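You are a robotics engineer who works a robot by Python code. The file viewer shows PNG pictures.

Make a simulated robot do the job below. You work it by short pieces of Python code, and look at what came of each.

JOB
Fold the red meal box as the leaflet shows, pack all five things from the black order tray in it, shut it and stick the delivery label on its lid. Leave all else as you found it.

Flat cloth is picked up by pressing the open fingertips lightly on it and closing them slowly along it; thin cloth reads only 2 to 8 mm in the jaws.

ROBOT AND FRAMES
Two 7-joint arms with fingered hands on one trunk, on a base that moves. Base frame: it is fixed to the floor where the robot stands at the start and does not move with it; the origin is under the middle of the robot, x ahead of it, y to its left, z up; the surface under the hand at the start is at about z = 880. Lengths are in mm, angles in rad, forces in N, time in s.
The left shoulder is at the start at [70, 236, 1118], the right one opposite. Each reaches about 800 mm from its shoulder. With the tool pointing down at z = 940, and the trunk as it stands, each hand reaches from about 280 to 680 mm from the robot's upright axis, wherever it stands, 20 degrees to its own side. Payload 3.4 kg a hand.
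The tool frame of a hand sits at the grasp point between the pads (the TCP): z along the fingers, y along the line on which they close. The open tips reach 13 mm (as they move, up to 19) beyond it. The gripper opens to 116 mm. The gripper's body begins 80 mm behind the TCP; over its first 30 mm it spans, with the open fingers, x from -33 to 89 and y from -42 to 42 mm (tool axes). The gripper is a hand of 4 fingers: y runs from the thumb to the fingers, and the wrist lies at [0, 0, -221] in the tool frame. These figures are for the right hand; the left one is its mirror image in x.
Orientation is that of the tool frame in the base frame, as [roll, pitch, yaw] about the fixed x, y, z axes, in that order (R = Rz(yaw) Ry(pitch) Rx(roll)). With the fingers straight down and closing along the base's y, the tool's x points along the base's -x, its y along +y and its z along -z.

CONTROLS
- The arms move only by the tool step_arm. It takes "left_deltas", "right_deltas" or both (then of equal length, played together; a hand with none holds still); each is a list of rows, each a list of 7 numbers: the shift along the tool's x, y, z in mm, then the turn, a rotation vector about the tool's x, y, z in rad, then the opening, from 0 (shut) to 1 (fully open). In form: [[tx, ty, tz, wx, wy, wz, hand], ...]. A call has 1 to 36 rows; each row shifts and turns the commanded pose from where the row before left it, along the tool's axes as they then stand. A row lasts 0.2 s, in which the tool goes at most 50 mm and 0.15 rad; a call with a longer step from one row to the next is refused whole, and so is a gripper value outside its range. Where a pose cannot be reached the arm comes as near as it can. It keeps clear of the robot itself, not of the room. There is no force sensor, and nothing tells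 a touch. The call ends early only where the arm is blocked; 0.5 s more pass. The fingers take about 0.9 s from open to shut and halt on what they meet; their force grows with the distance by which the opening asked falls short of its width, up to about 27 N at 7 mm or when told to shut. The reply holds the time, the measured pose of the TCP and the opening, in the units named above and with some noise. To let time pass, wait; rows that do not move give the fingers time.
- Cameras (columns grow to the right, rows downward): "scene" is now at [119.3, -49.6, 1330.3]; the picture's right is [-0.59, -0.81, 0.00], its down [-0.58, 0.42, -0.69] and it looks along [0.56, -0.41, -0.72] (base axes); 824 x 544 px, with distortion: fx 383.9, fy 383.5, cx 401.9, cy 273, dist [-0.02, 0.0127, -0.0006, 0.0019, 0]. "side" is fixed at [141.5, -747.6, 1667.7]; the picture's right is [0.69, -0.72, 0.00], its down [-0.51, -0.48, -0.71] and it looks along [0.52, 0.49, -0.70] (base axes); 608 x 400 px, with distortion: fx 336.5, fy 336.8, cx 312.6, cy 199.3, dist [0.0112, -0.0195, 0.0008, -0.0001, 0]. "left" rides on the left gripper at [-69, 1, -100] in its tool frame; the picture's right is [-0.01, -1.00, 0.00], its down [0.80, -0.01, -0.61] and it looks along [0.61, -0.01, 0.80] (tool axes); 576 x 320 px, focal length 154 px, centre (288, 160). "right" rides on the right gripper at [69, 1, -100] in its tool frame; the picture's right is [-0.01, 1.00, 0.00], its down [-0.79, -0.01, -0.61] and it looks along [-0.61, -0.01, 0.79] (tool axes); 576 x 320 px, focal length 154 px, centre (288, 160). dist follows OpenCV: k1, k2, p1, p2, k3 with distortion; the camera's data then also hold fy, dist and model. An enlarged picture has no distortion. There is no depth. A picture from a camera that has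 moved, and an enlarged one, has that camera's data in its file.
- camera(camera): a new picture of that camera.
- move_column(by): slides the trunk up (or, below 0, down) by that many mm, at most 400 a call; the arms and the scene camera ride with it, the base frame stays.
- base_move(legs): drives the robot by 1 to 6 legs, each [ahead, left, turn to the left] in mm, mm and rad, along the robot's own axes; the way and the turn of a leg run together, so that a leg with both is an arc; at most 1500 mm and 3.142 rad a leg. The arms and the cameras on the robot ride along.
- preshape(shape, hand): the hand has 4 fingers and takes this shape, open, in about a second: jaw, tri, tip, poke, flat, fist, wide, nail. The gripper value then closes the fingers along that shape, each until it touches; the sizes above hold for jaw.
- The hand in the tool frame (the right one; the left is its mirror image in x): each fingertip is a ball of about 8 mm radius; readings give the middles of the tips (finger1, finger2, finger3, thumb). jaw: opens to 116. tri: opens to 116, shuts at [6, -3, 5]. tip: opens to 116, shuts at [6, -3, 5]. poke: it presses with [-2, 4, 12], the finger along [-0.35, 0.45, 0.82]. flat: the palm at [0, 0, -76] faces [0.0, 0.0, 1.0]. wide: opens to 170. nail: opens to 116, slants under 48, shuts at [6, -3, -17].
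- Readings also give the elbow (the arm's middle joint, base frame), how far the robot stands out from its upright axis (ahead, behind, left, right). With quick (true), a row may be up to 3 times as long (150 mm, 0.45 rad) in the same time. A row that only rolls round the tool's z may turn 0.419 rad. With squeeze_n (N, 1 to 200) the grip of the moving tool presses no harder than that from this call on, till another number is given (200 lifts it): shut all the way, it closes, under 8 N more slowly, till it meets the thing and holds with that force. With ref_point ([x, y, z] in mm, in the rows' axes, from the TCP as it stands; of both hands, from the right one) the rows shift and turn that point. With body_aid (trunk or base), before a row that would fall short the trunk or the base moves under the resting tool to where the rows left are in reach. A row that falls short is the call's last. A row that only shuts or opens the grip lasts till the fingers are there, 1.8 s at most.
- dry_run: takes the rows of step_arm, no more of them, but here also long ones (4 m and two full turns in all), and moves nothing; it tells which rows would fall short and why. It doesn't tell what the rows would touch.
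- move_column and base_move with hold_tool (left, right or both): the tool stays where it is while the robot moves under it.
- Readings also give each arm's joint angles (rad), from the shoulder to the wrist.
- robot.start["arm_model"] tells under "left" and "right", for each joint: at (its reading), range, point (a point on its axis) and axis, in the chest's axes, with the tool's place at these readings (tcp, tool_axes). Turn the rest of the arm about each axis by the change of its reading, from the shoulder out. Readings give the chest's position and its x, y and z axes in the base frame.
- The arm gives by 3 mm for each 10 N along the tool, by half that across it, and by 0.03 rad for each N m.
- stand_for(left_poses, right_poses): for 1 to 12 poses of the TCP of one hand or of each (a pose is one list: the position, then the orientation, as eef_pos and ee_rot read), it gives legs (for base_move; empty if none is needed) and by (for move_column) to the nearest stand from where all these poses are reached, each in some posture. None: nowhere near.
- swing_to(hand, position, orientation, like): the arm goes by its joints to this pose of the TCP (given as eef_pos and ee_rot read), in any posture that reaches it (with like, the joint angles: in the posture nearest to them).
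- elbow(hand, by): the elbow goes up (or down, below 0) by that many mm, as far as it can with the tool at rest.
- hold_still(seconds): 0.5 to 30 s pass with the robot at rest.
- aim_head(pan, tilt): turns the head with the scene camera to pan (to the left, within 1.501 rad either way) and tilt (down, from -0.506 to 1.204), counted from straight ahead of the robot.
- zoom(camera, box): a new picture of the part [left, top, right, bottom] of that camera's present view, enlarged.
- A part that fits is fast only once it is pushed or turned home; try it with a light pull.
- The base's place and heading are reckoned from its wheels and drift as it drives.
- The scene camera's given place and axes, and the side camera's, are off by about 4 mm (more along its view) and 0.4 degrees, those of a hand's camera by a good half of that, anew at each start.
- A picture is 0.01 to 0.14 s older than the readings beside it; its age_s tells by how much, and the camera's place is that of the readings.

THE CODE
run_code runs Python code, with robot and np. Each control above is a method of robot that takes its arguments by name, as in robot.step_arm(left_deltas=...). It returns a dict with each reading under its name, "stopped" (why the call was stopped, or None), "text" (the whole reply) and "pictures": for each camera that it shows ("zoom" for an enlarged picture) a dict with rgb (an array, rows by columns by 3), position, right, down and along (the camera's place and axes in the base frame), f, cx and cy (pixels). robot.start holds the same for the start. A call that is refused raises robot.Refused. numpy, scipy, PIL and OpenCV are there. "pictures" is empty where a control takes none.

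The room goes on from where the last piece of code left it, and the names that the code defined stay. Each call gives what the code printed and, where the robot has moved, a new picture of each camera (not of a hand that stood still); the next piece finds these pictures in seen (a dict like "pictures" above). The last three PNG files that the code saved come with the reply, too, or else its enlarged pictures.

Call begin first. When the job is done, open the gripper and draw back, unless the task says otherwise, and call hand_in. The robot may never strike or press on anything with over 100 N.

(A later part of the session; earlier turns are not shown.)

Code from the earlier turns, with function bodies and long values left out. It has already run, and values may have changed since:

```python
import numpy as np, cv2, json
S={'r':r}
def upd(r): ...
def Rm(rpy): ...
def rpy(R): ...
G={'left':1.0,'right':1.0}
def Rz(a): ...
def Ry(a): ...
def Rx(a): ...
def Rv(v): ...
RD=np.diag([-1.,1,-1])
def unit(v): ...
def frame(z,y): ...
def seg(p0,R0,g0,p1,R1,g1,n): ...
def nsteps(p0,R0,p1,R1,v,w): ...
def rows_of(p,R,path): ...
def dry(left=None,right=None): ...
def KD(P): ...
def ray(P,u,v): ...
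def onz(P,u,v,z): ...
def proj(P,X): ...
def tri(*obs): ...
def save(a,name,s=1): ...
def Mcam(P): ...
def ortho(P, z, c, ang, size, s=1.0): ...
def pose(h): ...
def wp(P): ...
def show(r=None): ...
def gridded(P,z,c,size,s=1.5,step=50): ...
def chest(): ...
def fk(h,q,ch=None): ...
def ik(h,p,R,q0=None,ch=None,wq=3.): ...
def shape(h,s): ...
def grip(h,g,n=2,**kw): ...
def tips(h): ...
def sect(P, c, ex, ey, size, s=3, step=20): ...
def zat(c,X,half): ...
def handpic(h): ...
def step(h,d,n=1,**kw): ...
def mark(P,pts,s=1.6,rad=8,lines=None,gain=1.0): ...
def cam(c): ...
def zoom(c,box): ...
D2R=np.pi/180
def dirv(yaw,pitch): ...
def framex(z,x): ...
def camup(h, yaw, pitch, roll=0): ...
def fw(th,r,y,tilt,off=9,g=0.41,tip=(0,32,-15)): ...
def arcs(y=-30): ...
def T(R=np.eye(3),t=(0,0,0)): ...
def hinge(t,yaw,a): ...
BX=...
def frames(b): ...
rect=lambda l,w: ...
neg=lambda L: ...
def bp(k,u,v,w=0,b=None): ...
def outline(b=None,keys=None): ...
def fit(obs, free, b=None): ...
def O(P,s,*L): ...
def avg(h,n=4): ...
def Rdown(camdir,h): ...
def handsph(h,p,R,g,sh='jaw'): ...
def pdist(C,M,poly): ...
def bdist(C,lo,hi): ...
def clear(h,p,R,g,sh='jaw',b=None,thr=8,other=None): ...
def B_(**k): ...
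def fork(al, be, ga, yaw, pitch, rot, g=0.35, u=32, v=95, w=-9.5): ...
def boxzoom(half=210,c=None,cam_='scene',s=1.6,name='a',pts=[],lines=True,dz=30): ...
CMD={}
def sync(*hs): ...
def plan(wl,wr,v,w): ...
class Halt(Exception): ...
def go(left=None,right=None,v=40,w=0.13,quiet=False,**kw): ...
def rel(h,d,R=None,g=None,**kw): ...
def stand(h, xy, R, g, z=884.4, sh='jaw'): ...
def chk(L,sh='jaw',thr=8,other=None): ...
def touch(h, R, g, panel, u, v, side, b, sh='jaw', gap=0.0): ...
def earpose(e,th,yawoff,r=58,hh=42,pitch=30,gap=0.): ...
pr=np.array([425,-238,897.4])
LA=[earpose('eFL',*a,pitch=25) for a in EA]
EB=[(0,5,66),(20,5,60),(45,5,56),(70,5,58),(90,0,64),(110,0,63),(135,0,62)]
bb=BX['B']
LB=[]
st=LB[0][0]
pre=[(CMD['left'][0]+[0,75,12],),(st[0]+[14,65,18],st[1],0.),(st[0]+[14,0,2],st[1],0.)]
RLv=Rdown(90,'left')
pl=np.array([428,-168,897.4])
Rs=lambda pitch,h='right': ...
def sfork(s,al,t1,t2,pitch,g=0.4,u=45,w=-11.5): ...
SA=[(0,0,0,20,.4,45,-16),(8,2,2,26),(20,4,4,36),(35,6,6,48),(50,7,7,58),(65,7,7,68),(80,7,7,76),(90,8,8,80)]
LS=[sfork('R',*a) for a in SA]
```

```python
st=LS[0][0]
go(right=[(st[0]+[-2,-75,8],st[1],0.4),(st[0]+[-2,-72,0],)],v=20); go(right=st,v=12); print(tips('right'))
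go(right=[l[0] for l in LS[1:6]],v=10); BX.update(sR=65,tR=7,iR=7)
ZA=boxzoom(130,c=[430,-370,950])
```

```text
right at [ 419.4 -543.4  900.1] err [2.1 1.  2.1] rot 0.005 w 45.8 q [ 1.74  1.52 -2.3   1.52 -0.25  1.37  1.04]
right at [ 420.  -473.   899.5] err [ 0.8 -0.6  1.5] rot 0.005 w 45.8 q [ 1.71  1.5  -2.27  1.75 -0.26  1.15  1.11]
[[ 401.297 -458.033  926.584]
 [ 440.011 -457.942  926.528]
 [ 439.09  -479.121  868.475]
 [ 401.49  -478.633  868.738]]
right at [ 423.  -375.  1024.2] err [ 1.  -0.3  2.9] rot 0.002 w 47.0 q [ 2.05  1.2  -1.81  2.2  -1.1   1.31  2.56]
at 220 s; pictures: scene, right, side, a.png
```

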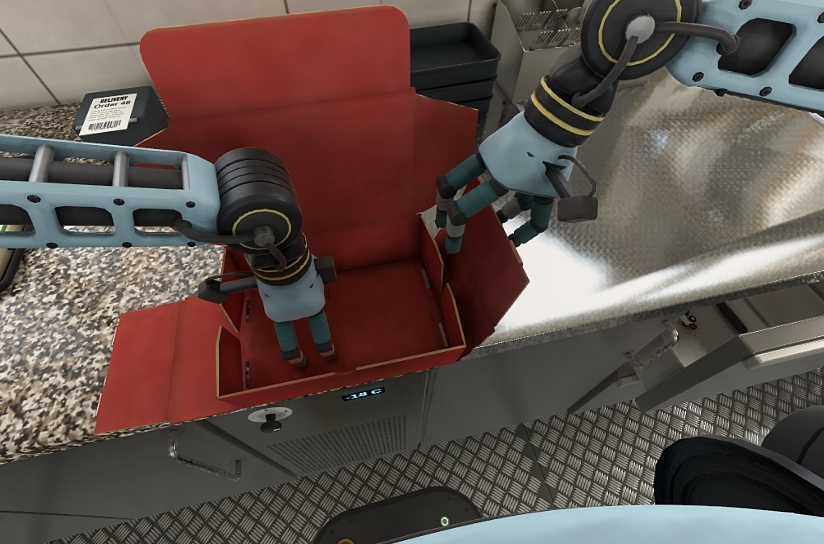

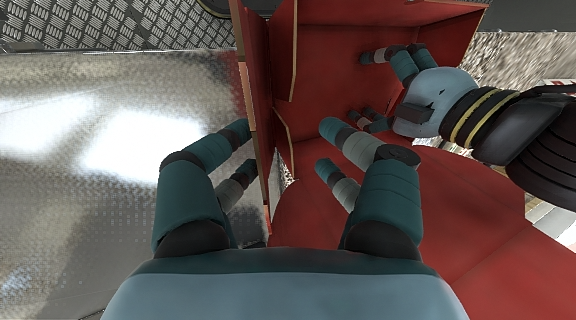

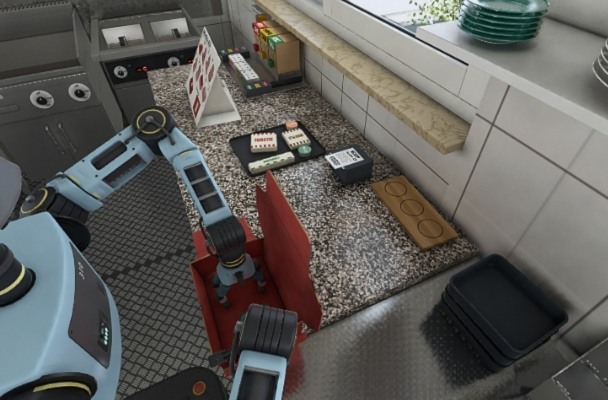

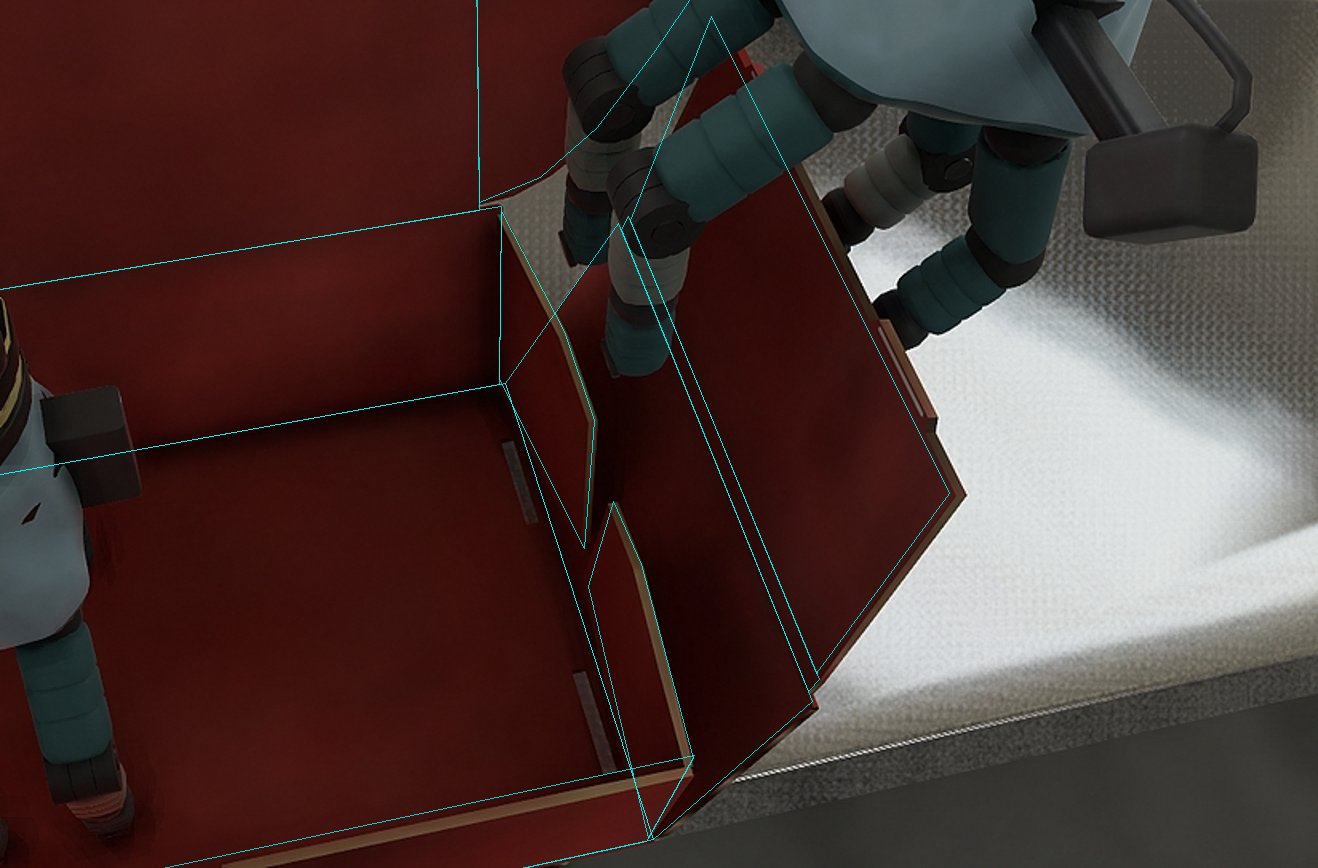

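```python
go(right=[l[0] for l in LS[6:]],v=8); BX.update(sR=90,tR=8,iR=8)
ZA=boxzoom(130,c=[430,-340,950]); PR=cam('right'); save(mark(PR,[],2.2,gain=1.5),'b')
```

```text
right at [ 424.4 -313.6 1029.3] err [ 0.7 -0.2  1.6] rot 0.005 w 47.0 q [ 2.09  0.82 -1.79  2.1  -1.13  1.37  2.83]
at 223 s; pictures: scene, right, side, a.png, b.png
```

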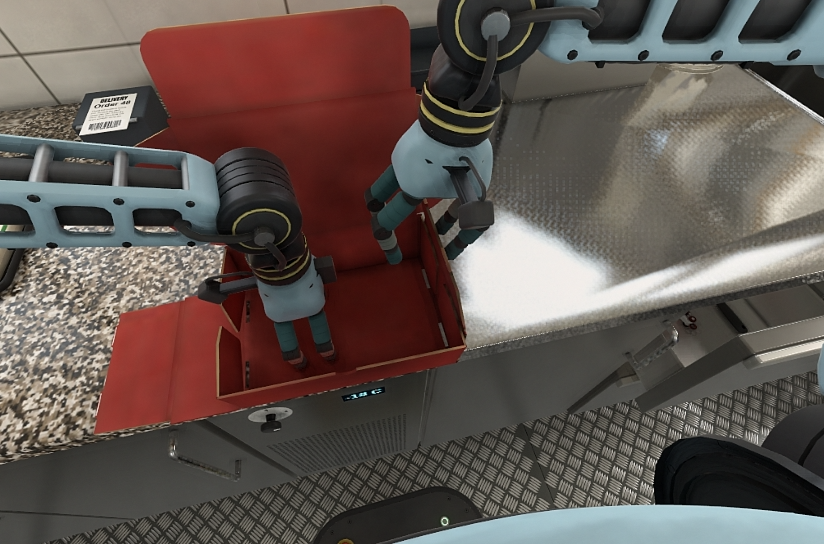

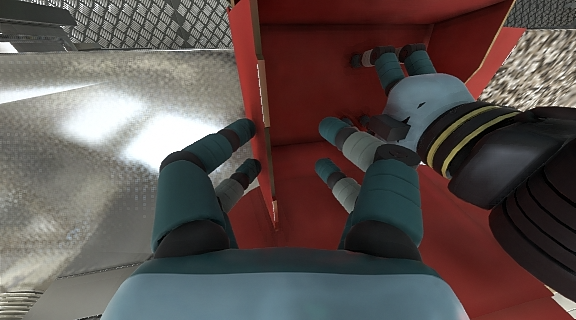

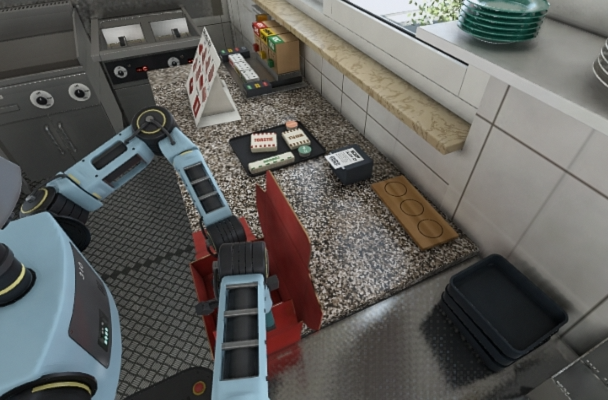

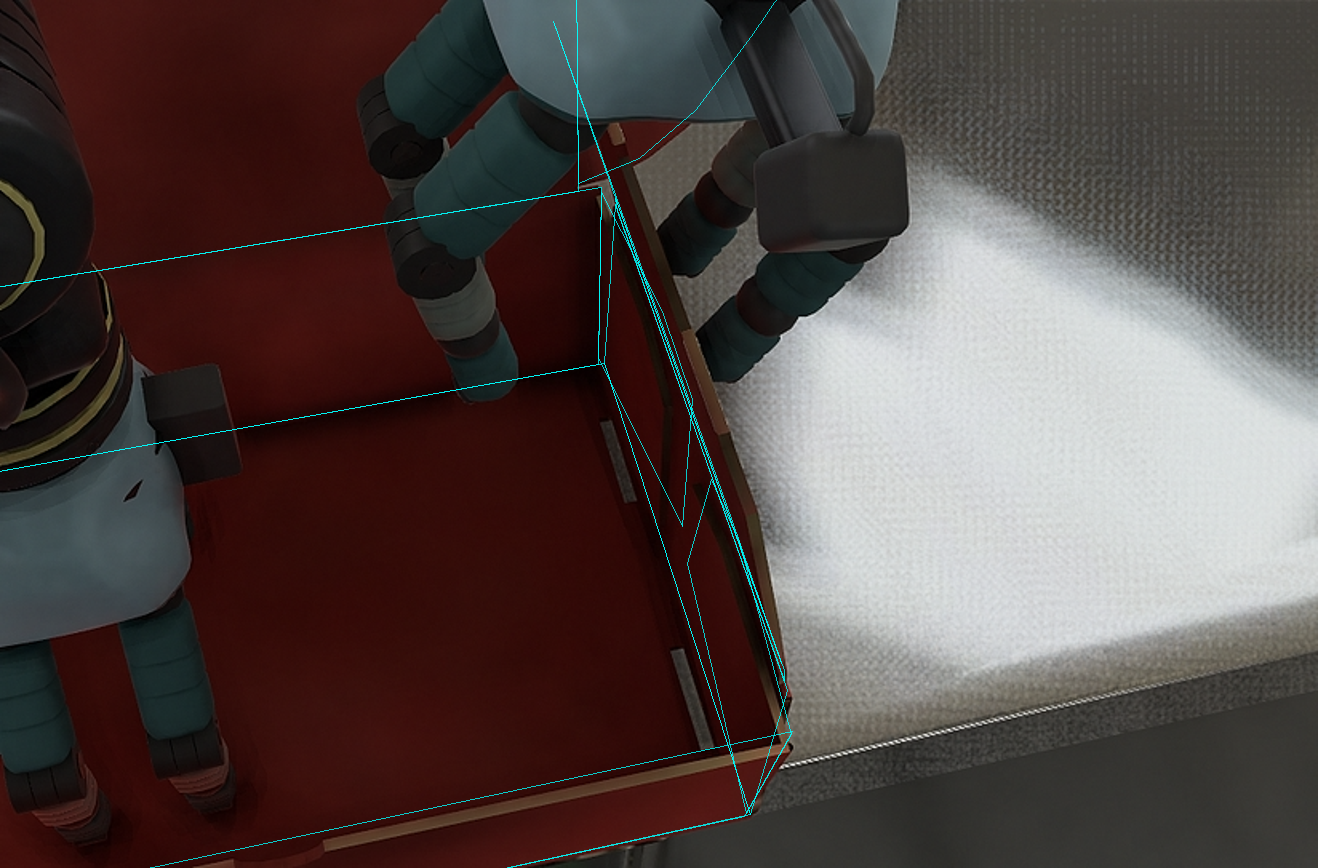

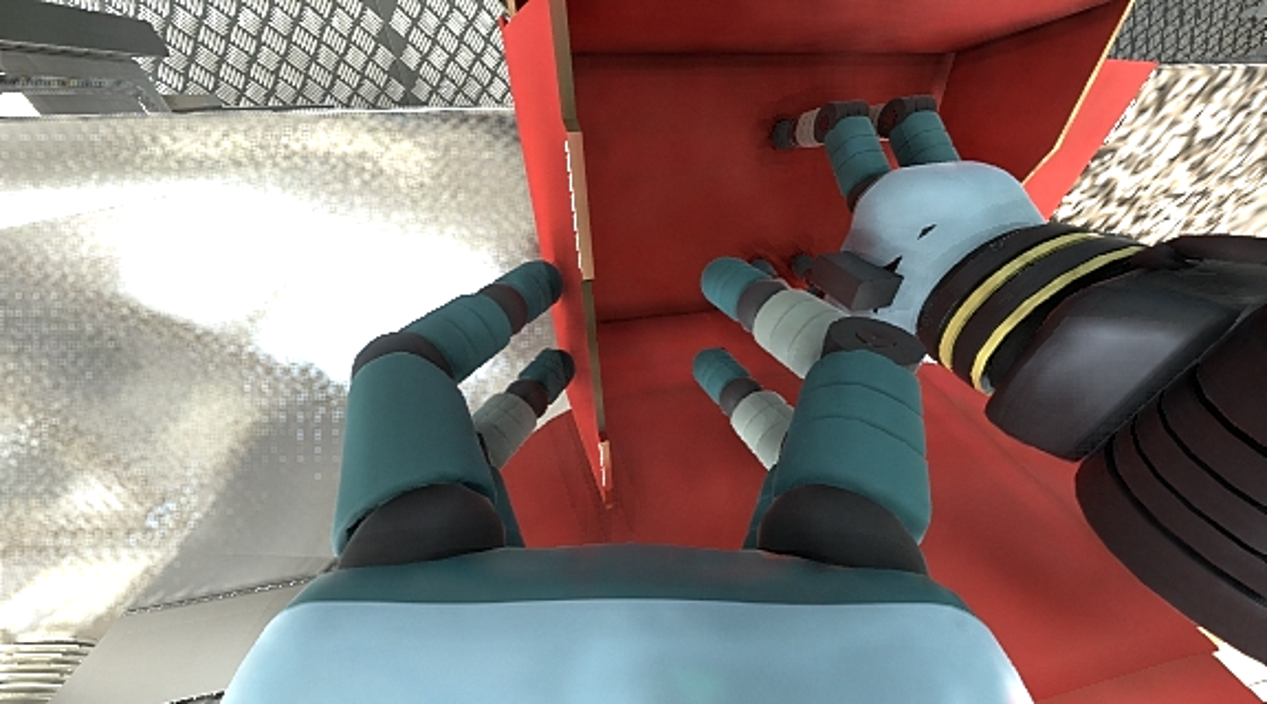

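```python
go(right=[sfork('R',*a)[0] for a in [(80,6,6,76,.45,45,-18),(68,4,4,68,.55,45,-28),(58,3,3,62,.65,45,-42)]],v=12)
BX.update(sR=58,tR=3,iR=3)
Z1=boxzoom(130,c=[430,-370,950],name='b',s=1.2)
p,R=CMD['right']; go(right=[(p-75*R[:,2],),([430,-540,1090],Rs(50),0.4)],v=25)
ZA=boxzoom(150,c=[430,-350,950])
```

```text
right at [ 421.4 -410.9 1007.1] err [0.4 0.4 1.4] rot 0.003 w 74.6 q [ 1.96  1.39 -1.79  2.2  -1.09  1.3   2.37]
right at [ 430.7 -540.  1092.1] err [0.7 0.  2.1] rot 0.006 w 44.8 q [ 1.99  1.57 -1.64  1.8  -0.82  1.66  1.99]
at 227 s; pictures: scene, right, side, b.png, a.png
```

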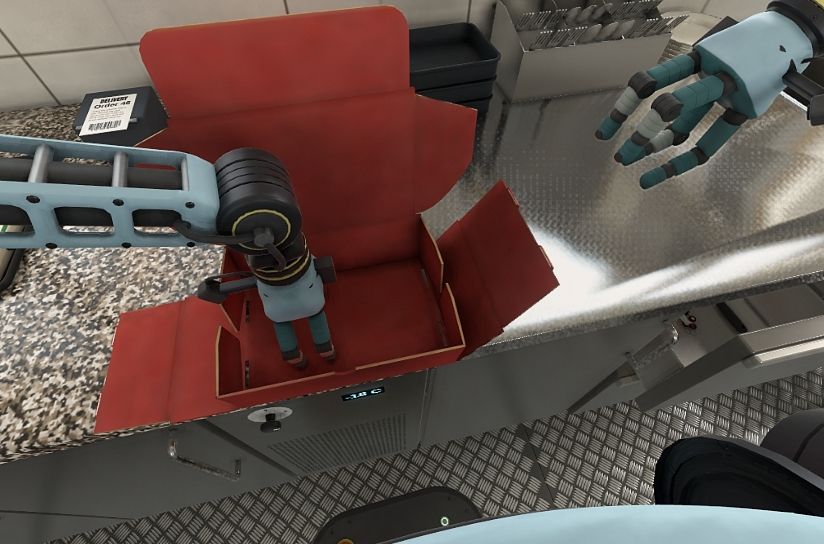

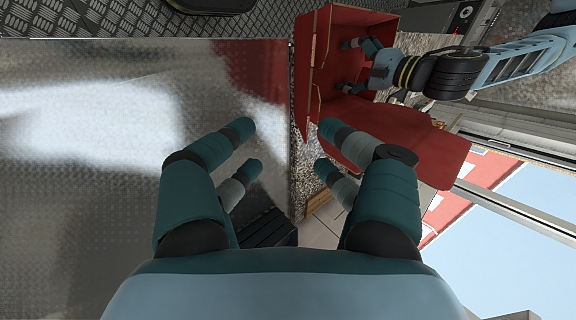

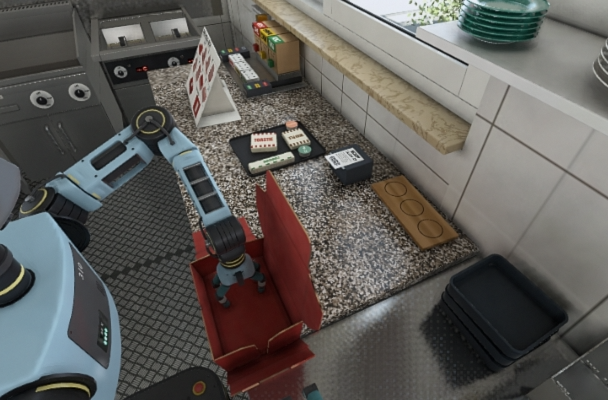

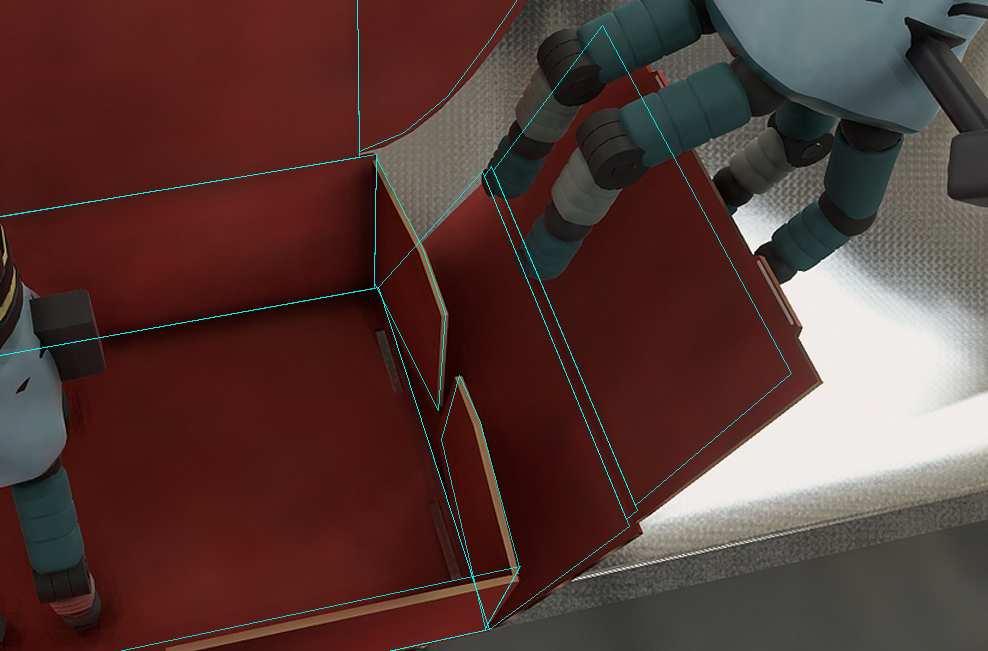

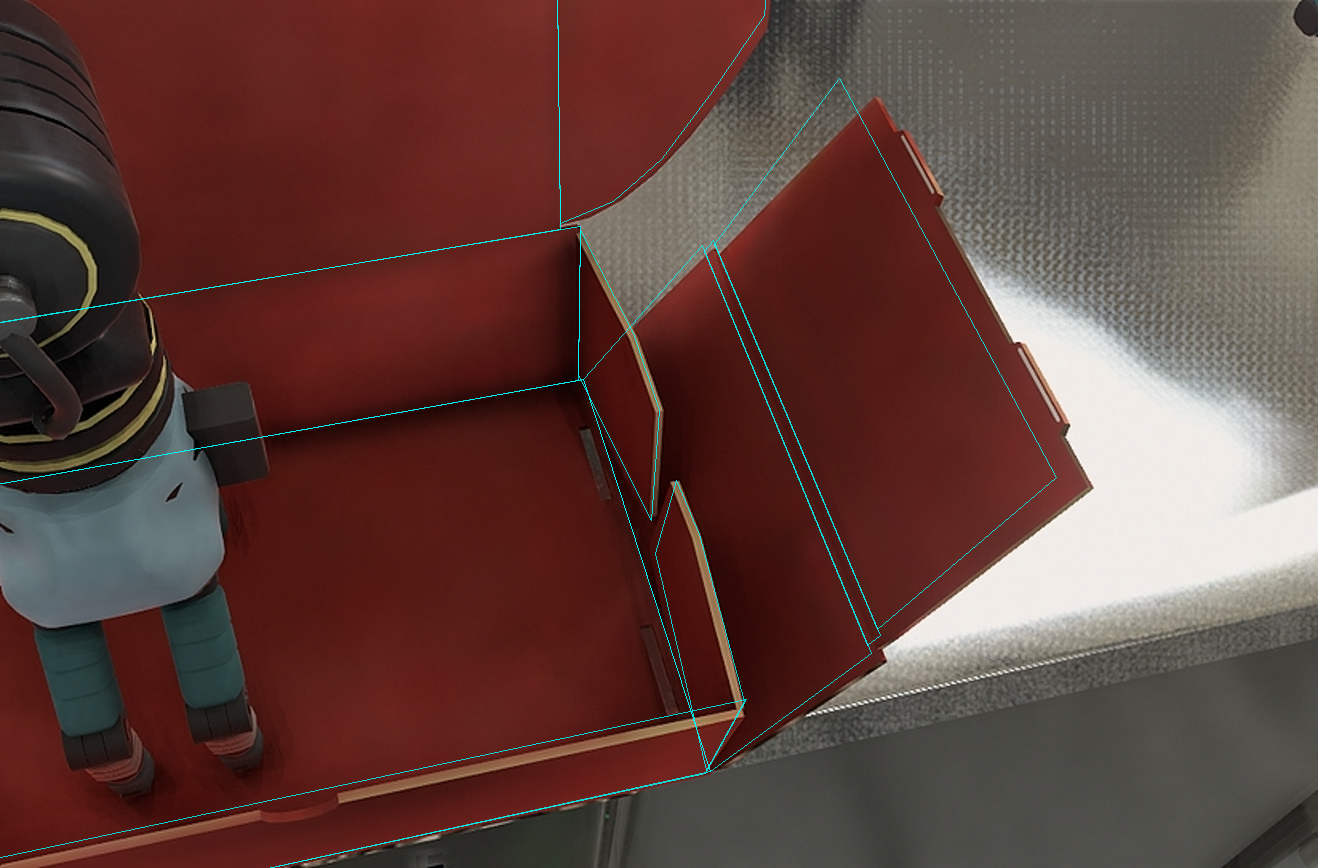

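```python
BX.update(sR=56,tR=0,iR=0)
R1=Rdown(90+BX['yaw'],'left'); w=bp('F',48,0,-1)
go(left=[([428,-168,1005],None,0.4),([w[0],w[1],1005],R1,0.4),([w[0],w[1],w[2]+5],R1,0.4)],v=30)
go(left=(None,None,0.),squeeze_n=18); print(S['r']['left_width'])
b0=dict(BX); b1=B_(x=428,y=-197,yaw=17); L=[]
p0,R0=CMD['left']
for f in np.linspace(0.2,1,5):
    b={k:b0[k]+(b1[k]-b0[k])*f for k in b0}; L.append((p0+bp('F',48,0,-1,b)-w,Rz((b['yaw']-b0['yaw'])*D2R)@R0))
go(left=L,v=6,w=0.025); BX.update(x=428,y=-197,yaw=15)
upd(robot.aim_head(pan=0.1,tilt=1.0))
ZA=boxzoom(230,c=[420,-150,900])
```

```text
left at [ 329.9 -212.5  933.8] err [-1.4 -2.6 -1.7] rot 0.006 w 46.4 q [ 2.06  0.27 -1.9   2.19 -1.26  1.16  1.75]
left at [ 330.5 -212.6  933.8] err [-0.8 -2.7 -1.7] rot 0.005 w 0.0 q [ 2.06  0.27 -1.9   2.19 -1.26  1.16  1.75]
0.0
left at [ 335.5 -228.   935.2] err [-1.4 -3.2 -0.3] rot 0.004 w 0.0 q [ 2.08  0.22 -1.91  2.13 -1.23  1.14  2.05]
at 237 s; pictures: scene, left, side, a.png
```

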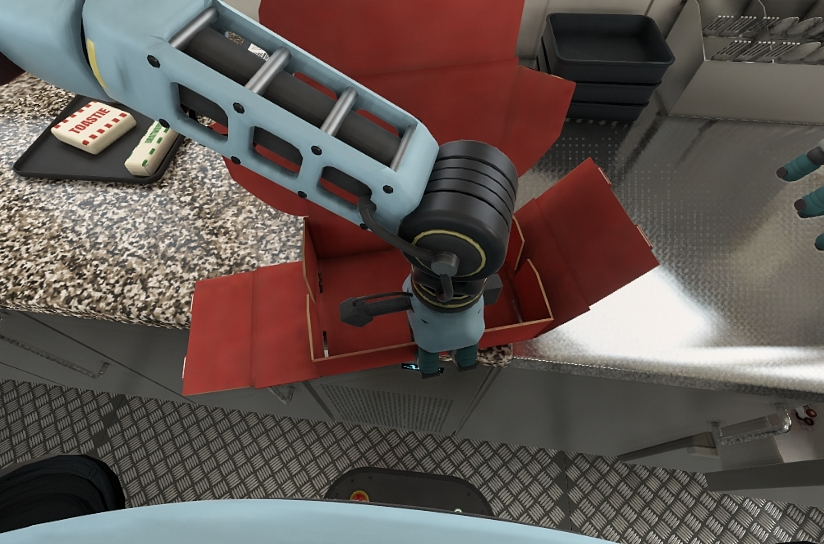

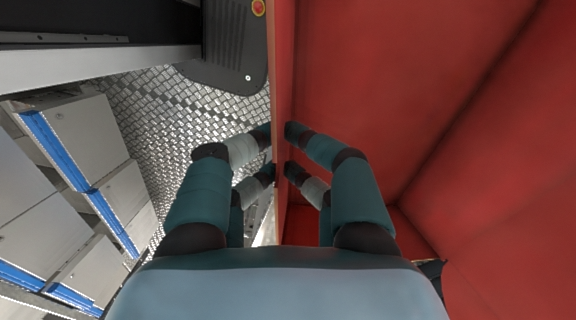

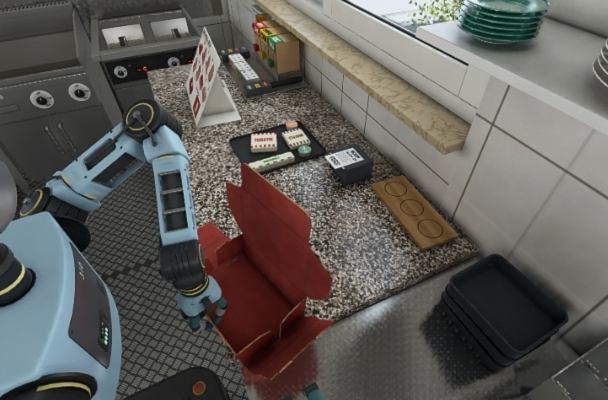

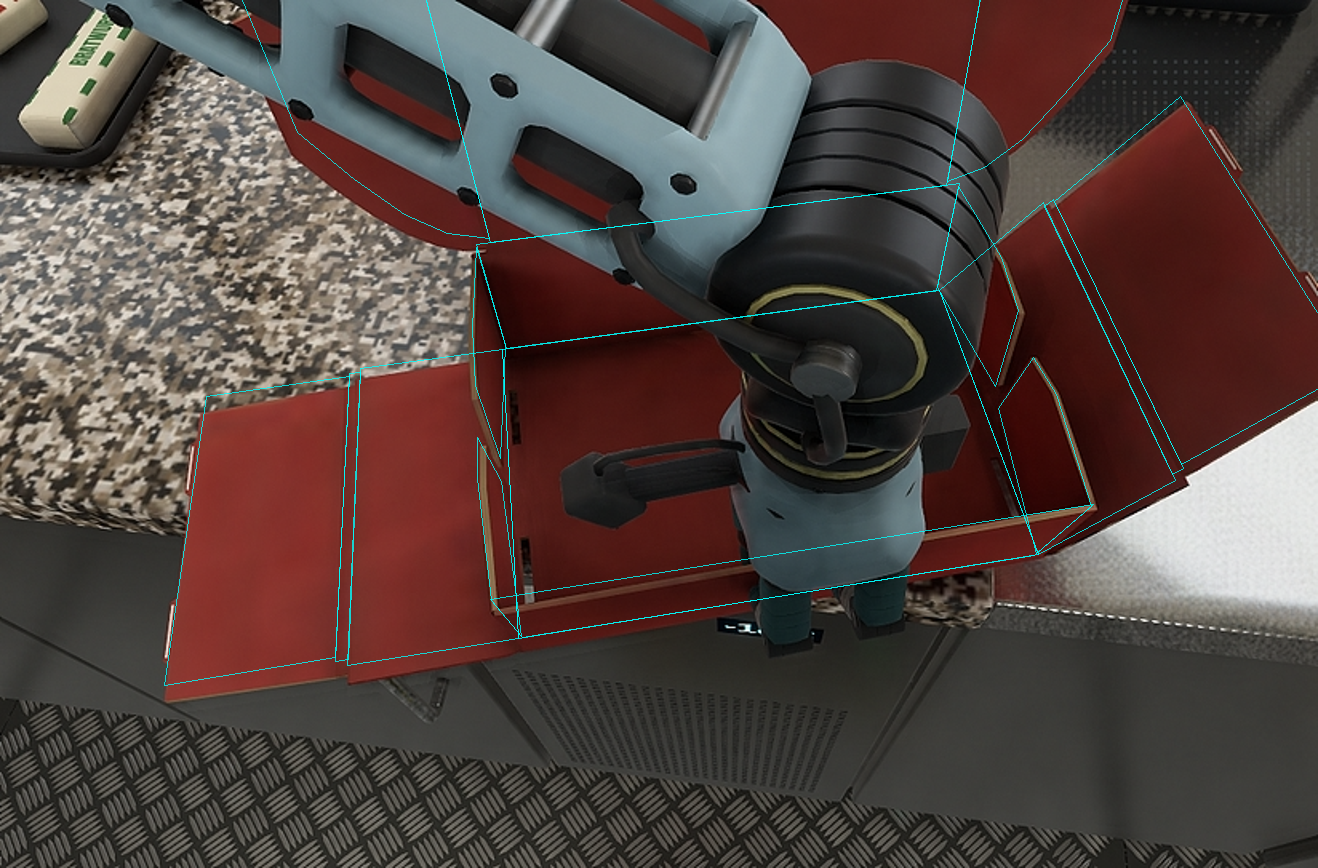

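```python
go(left=(None,None,0.35),squeeze_n=200)
BX.update(x=425,y=-198,yaw=16)
def Rs(pitch,h='right'):
    yw=90 if h=='right' else -90
    return Rz(BX['yaw']*D2R)@frame(dirv(yw,pitch),dirv(yw,pitch-90))
p,R=CMD['left']; go(left=[(p+[0,0,75],R),([340,-40,1030],Rs(65,'left'),0.4),([300,170,960],Rs(25,'left'),0.4)])
ZA=boxzoom(230,c=[420,-150,900])
```

```text
left at [ 335.5 -227.7  935.2] err [-1.4 -2.8 -0.3] rot 0.003 w 41.0 q [ 2.08  0.22 -1.91  2.13 -1.23  1.14  2.05]
STOPPED None ['left hand out of reach, approached as far as the arm can: row 13 (row 13: joint 4 at its end (1 is at the shoulder); short by 15.0 mm and 0.122 rad)']
left [ 340.1  -84.7 1025.3] z [ 0.03 -0.34 -0.94] y [-0.09 -0.94  0.34] w 45.4 jaw q [2.361, 1.211, -1.991, 2.512, -1.061, 1.215, 2.71] el [ 209.  272. 1228.]
right [ 431.  -539.3 1091.5] z [ 0.02  0.64 -0.77] y [0.02 0.76 0.64] w 45.8 jaw q [1.988, 1.573, -1.639, 1.801, -0.817, 1.662, 1.99] el [ 142. -723. 1158.]
t 241.4 base [  46.7 -211.1] 0.0 chest [  46.9 -213.8 1149.3] stopped None
Traceback (most recent call last):
  File "code55", line 7, in <module>
    p,R=CMD['left']; go(left=[(p+[0,0,75],R),([340,-40,1030],Rs(65,'left'),0.4),([300,170,960],Rs(25,'left'),0.4)])
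                     ~~^^^^^^^^^^^^^^^^^^^^^^^^^^^^^^^^^^^^^^^^^^^^^^^^^^^^^^^^^^^^^^^^^^^^^^^^^^^^^^^^^^^^^^^^^^^^
  File "code33", line 26, in go
    print('STOPPED',r['stopped'],[l for l in r['text'].split('\n') if 'short' in l]); sync(*rows); show(); raise Halt()
                                                                                                           ^^^^^^^^^^^^
Halt
at 241 s; pictures: scene, left, side
```

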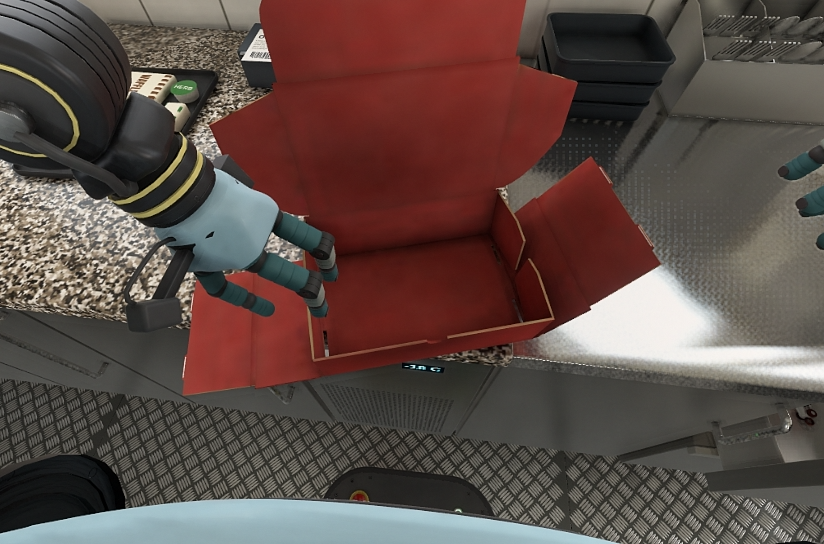

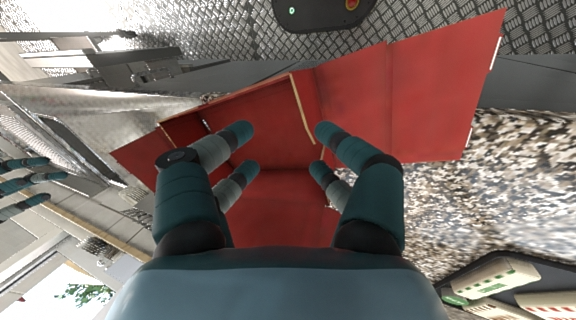

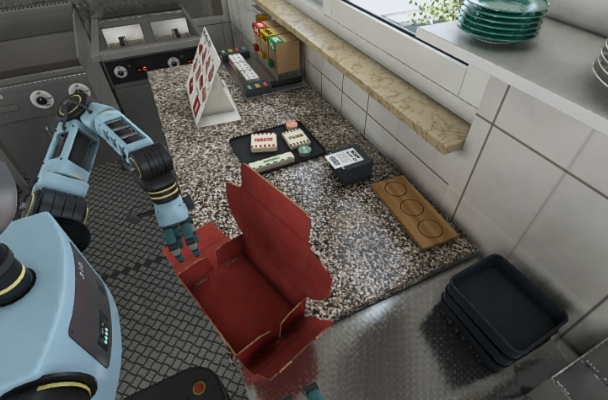

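```python
upd(robot.base_move(legs=[[-90,0,0]])); sync(); G['left']=0.4
go(left=[([290,40,1020],Rs(50,'left'),0.4),([290,170,960],Rs(25,'left'),0.4)])
upd(robot.aim_head(pan=0.1,tilt=0.85))
ZA=boxzoom(230,c=[420,-150,900]); show()
```

```text
left at [288.7 170.3 961.2] err [-1.3  0.3  1.2] rot 0.006 w 46.0 q [ 2.36  2.14 -2.28  1.77 -0.82  1.57  1.65]
left [289.1 170.4 961.2] z [ 0.25 -0.87 -0.42] y [ 0.11 -0.4   0.91] w 46.0 jaw q [2.361, 2.143, -2.276, 1.768, -0.824, 1.569, 1.649] el [ -52.  264. 1044.]
right [ 338.5 -539.2 1092.4] z [ 0.02  0.64 -0.77] y [0.02 0.77 0.64] w 45.8 jaw q [1.988, 1.569, -1.639, 1.798, -0.817, 1.662, 1.99] el [  51. -723. 1158.]
t 246.5 base [ -47.3 -211. ] 0.001 chest [ -45.6 -212.  1148.2] stopped None
at 247 s; pictures: scene, right, left, side, a.png
```

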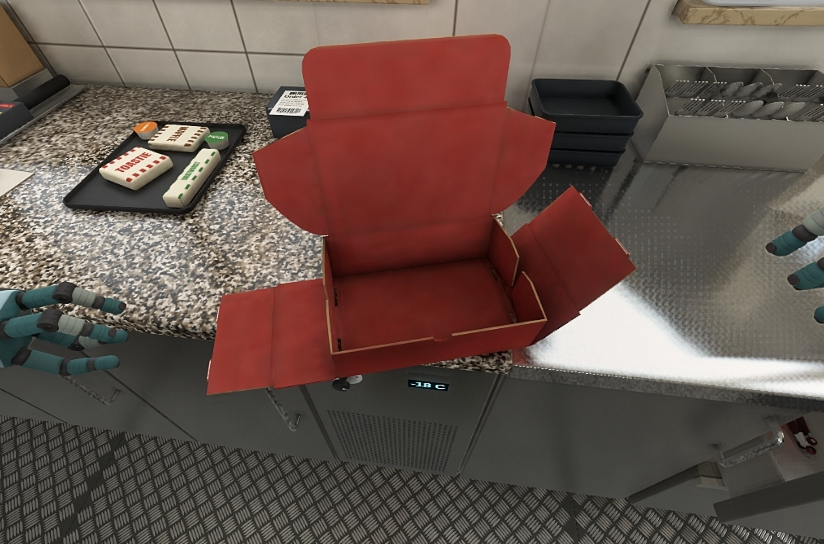

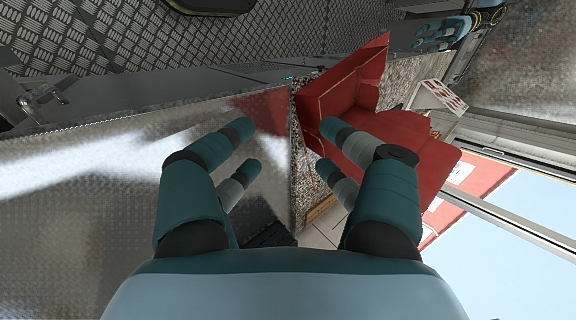

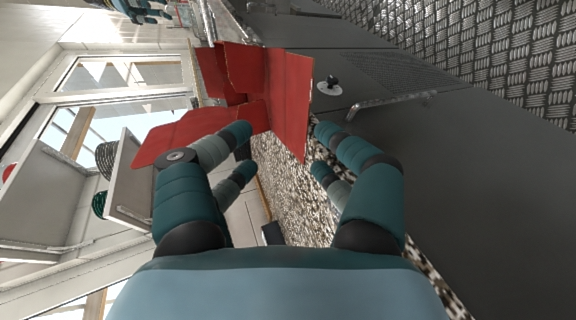

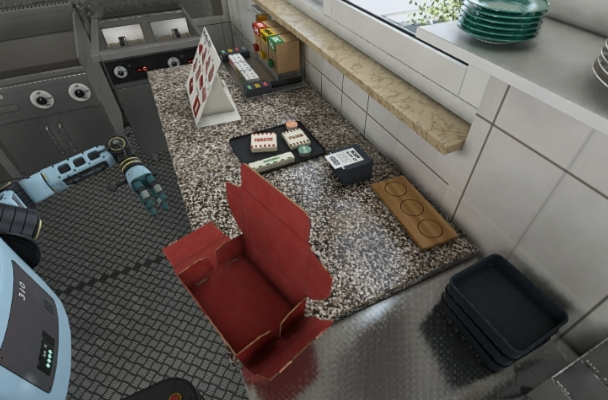

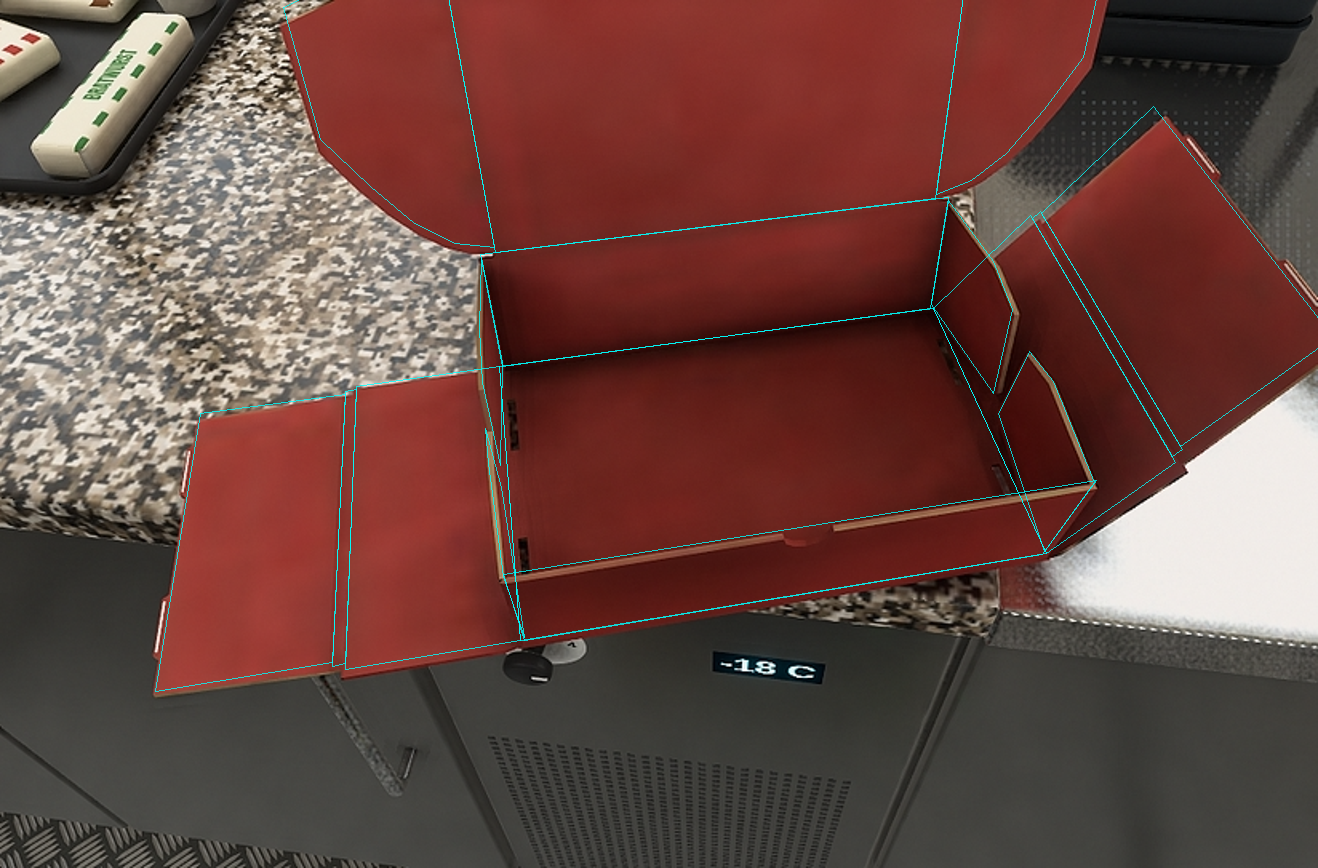

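```python
BX.update(x=423.5,y=-198,yaw=16,sR=54)
RRv=Rdown(-90+BX['yaw'],'right'); pr=bp('base',0,-42); pr[2]=897.4; print(clear('right',pr,RRv,0.65,thr=20))
def sfork(s,al,t1,t2,pitch,g=0.4,u=45,w=-11.5,v=0):
    h='right' if s=='R' else 'left'; b=B_(**{'s'+s:al,'t'+s:t1,'i'+s:t2}); R=Rs(pitch,h)
    return (bp('i'+s,u,v,w,b)-R@np.array([0,-(8+58*g),5]),R,g),b,h
LS=[sfork('L',*a,v=50) for a in SA]; chk(LS,other=(pr,RRv,0.65),thr=14)
go(right=[([400,-400,1110],framex(dirv(100,75),[0.2,-1,0]),0.4),(pr+[0,0,150],RRv,0.65),(pr+[0,0,10],RRv,0.65)])
go(right=(pr+[0,0,-7],),v=4)
st=LS[0][0]; bk=-st[1][:,2]*[1,1,0]; bk/=np.linalg.norm(bk)
go(left=[(st[0]+75*bk+[0,0,8],st[1],0.4),(st[0]+70*bk,)],v=20); print(tips('left'))
```

```text
base:tip++ 0, granite:tip++ 2
[304.  38. 898.] [ 2.07  1.89 -2.55  2.03 -0.55  0.94  1.36] 0.1 iL:fin+- 4
[305.  36. 924.] [ 2.    1.93 -2.35  2.14 -0.73  0.95  1.61] 0.0 iL:tip-- 2
[308.  25. 953.] [ 1.99  1.89 -2.16  2.26 -0.95  0.99  1.97] 0.0 iL:tip-- 2
[314.   4. 984.] [ 2.05  1.74 -2.02  2.34 -1.12  1.08  2.37] 0.0 iL:tip-- 2
[ 322.  -24. 1007.] [ 2.13  1.49 -1.96  2.34 -1.18  1.16  2.66] 0.0 iL:tip-- 2
[ 331.  -56. 1021.] [ 2.18  1.2  -1.93  2.27 -1.17  1.23  2.87] 0.0 iL:tip-- 2
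[ 340.  -90. 1028.] [ 2.25  0.91 -1.98  2.16 -1.12  1.24  2.98] 0.0 iL:tip-- 2
[ 348. -115. 1028.] [ 2.36  0.7  -2.1   2.07 -1.01  1.18  2.98] 0.1 iL:tip-- 2
right at [ 434.  -238.5  907.6] err [-1.1 -0.1  0.2] rot 0.003 w 76.7 q [ 1.7   0.31 -1.79  1.51 -1.44  1.4   0.9 ]
right at [ 434.2 -238.1  895. ] err [-0.9  0.2  4.6] rot 0.003 w 73.3 q [ 1.71  0.3  -1.83  1.5  -1.42  1.36  0.89]
left at [285.1 105.4 899. ] err [ 0.6 -0.1  1. ] rot 0.003 w 46.0 q [ 2.38  2.26 -2.52  1.88 -0.88  1.38  1.54]
[[271.262  86.545 925.979]
 [307.175  95.89  926.825]
 [301.368 116.436 868.191]
 [264.63  106.693 868.35 ]]
at 257 s; pictures: scene, right, left, side
```

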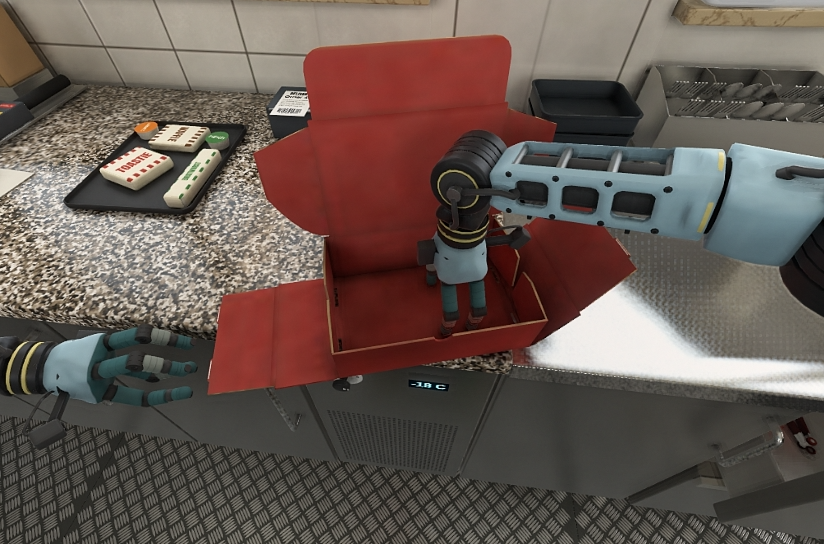

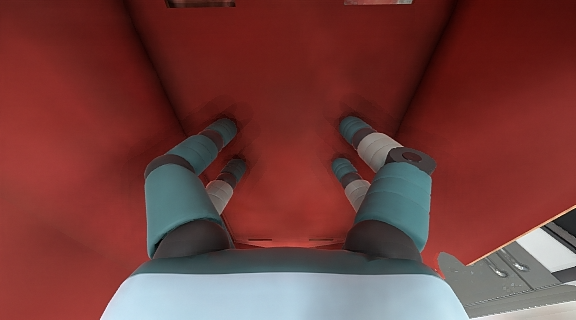

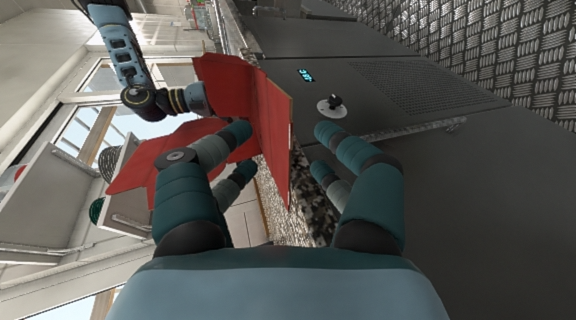

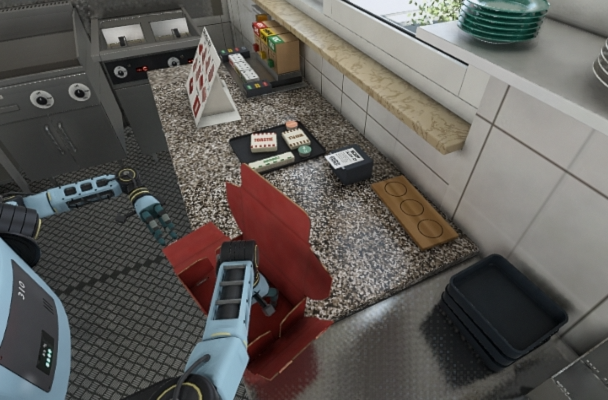

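```python
SA2=[(0,0,0,20,.4,45,-16),(8,2,2,26),(20,4,4,35),(35,6,6,45),(50,7,7,53),(65,7,7,59),(80,7,7,63,.45),(90,8,8,65,.5)]
LS=[sfork('L',*a,v=50-min(a[0],60)/3) for a in SA2]; chk(LS,other=(pr,RRv,0.65),thr=14)
r_=dry(left=[l[0] for l in LS])
if 'every row' in r_['text']:
    go(left=LS[0][0],v=12); go(left=[l[0] for l in LS[1:]],v=10); BX.update(sL=90,tL=8,iL=8)
    ZA=boxzoom(140,c=[400,-80,950])
```

```text
[304.  38. 898.] [ 2.06  1.88 -2.55  2.02 -0.54  0.94  1.35] 0.1 iL:fin+- 4
[307.  36. 924.] [ 2.    1.91 -2.35  2.12 -0.72  0.94  1.61] 0.0 iL:tip-- 2
[314.  27. 953.] [ 2.    1.87 -2.18  2.22 -0.91  0.98  1.94] 0.0 iL:tip-- 2
[325.   8. 985.] [ 2.06  1.73 -2.06  2.29 -1.06  1.05  2.29] 0.0 iL:tip-- 2
[ 337.  -18. 1009.] [ 2.12  1.52 -2.    2.28 -1.12  1.1   2.54] 0.0 iL:tip-- 2
[ 349.  -47. 1025.] [ 2.16  1.3  -1.97  2.23 -1.13  1.12  2.71] 0.0 iL:tip-- 2
[ 359.  -83. 1035.] [ 2.17  1.1  -1.94  2.16 -1.12  1.12  2.84] 0.0 iL:tip-- 2
[ 367. -111. 1038.] [ 2.17  0.96 -1.93  2.11 -1.11  1.1   2.9 ] 0.0 iL:tip-- 2
every row is in reach
left fingertips at the last pose, as now bent (base frame): [[289.0, -255.0, 1047.0], [327.0, -257.0, 1046.0], [330.0, -201.0, 1020.0], [292.0, -199.0, 1021.0]]
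left at [303.   39.4 898.6] err [-0.8  1.2  0.6] rot 0.004 w 46.0 q [ 2.13  1.94 -2.58  2.03 -0.61  0.97  1.4 ]
left at [ 367.5 -111.  1038. ] err [ 0.2 -0.3  0.5] rot 0.003 w 59.2 q [ 1.99  1.   -1.72  2.13 -1.2   1.19  2.96]
at 264 s; pictures: scene, left, side, a.png
```

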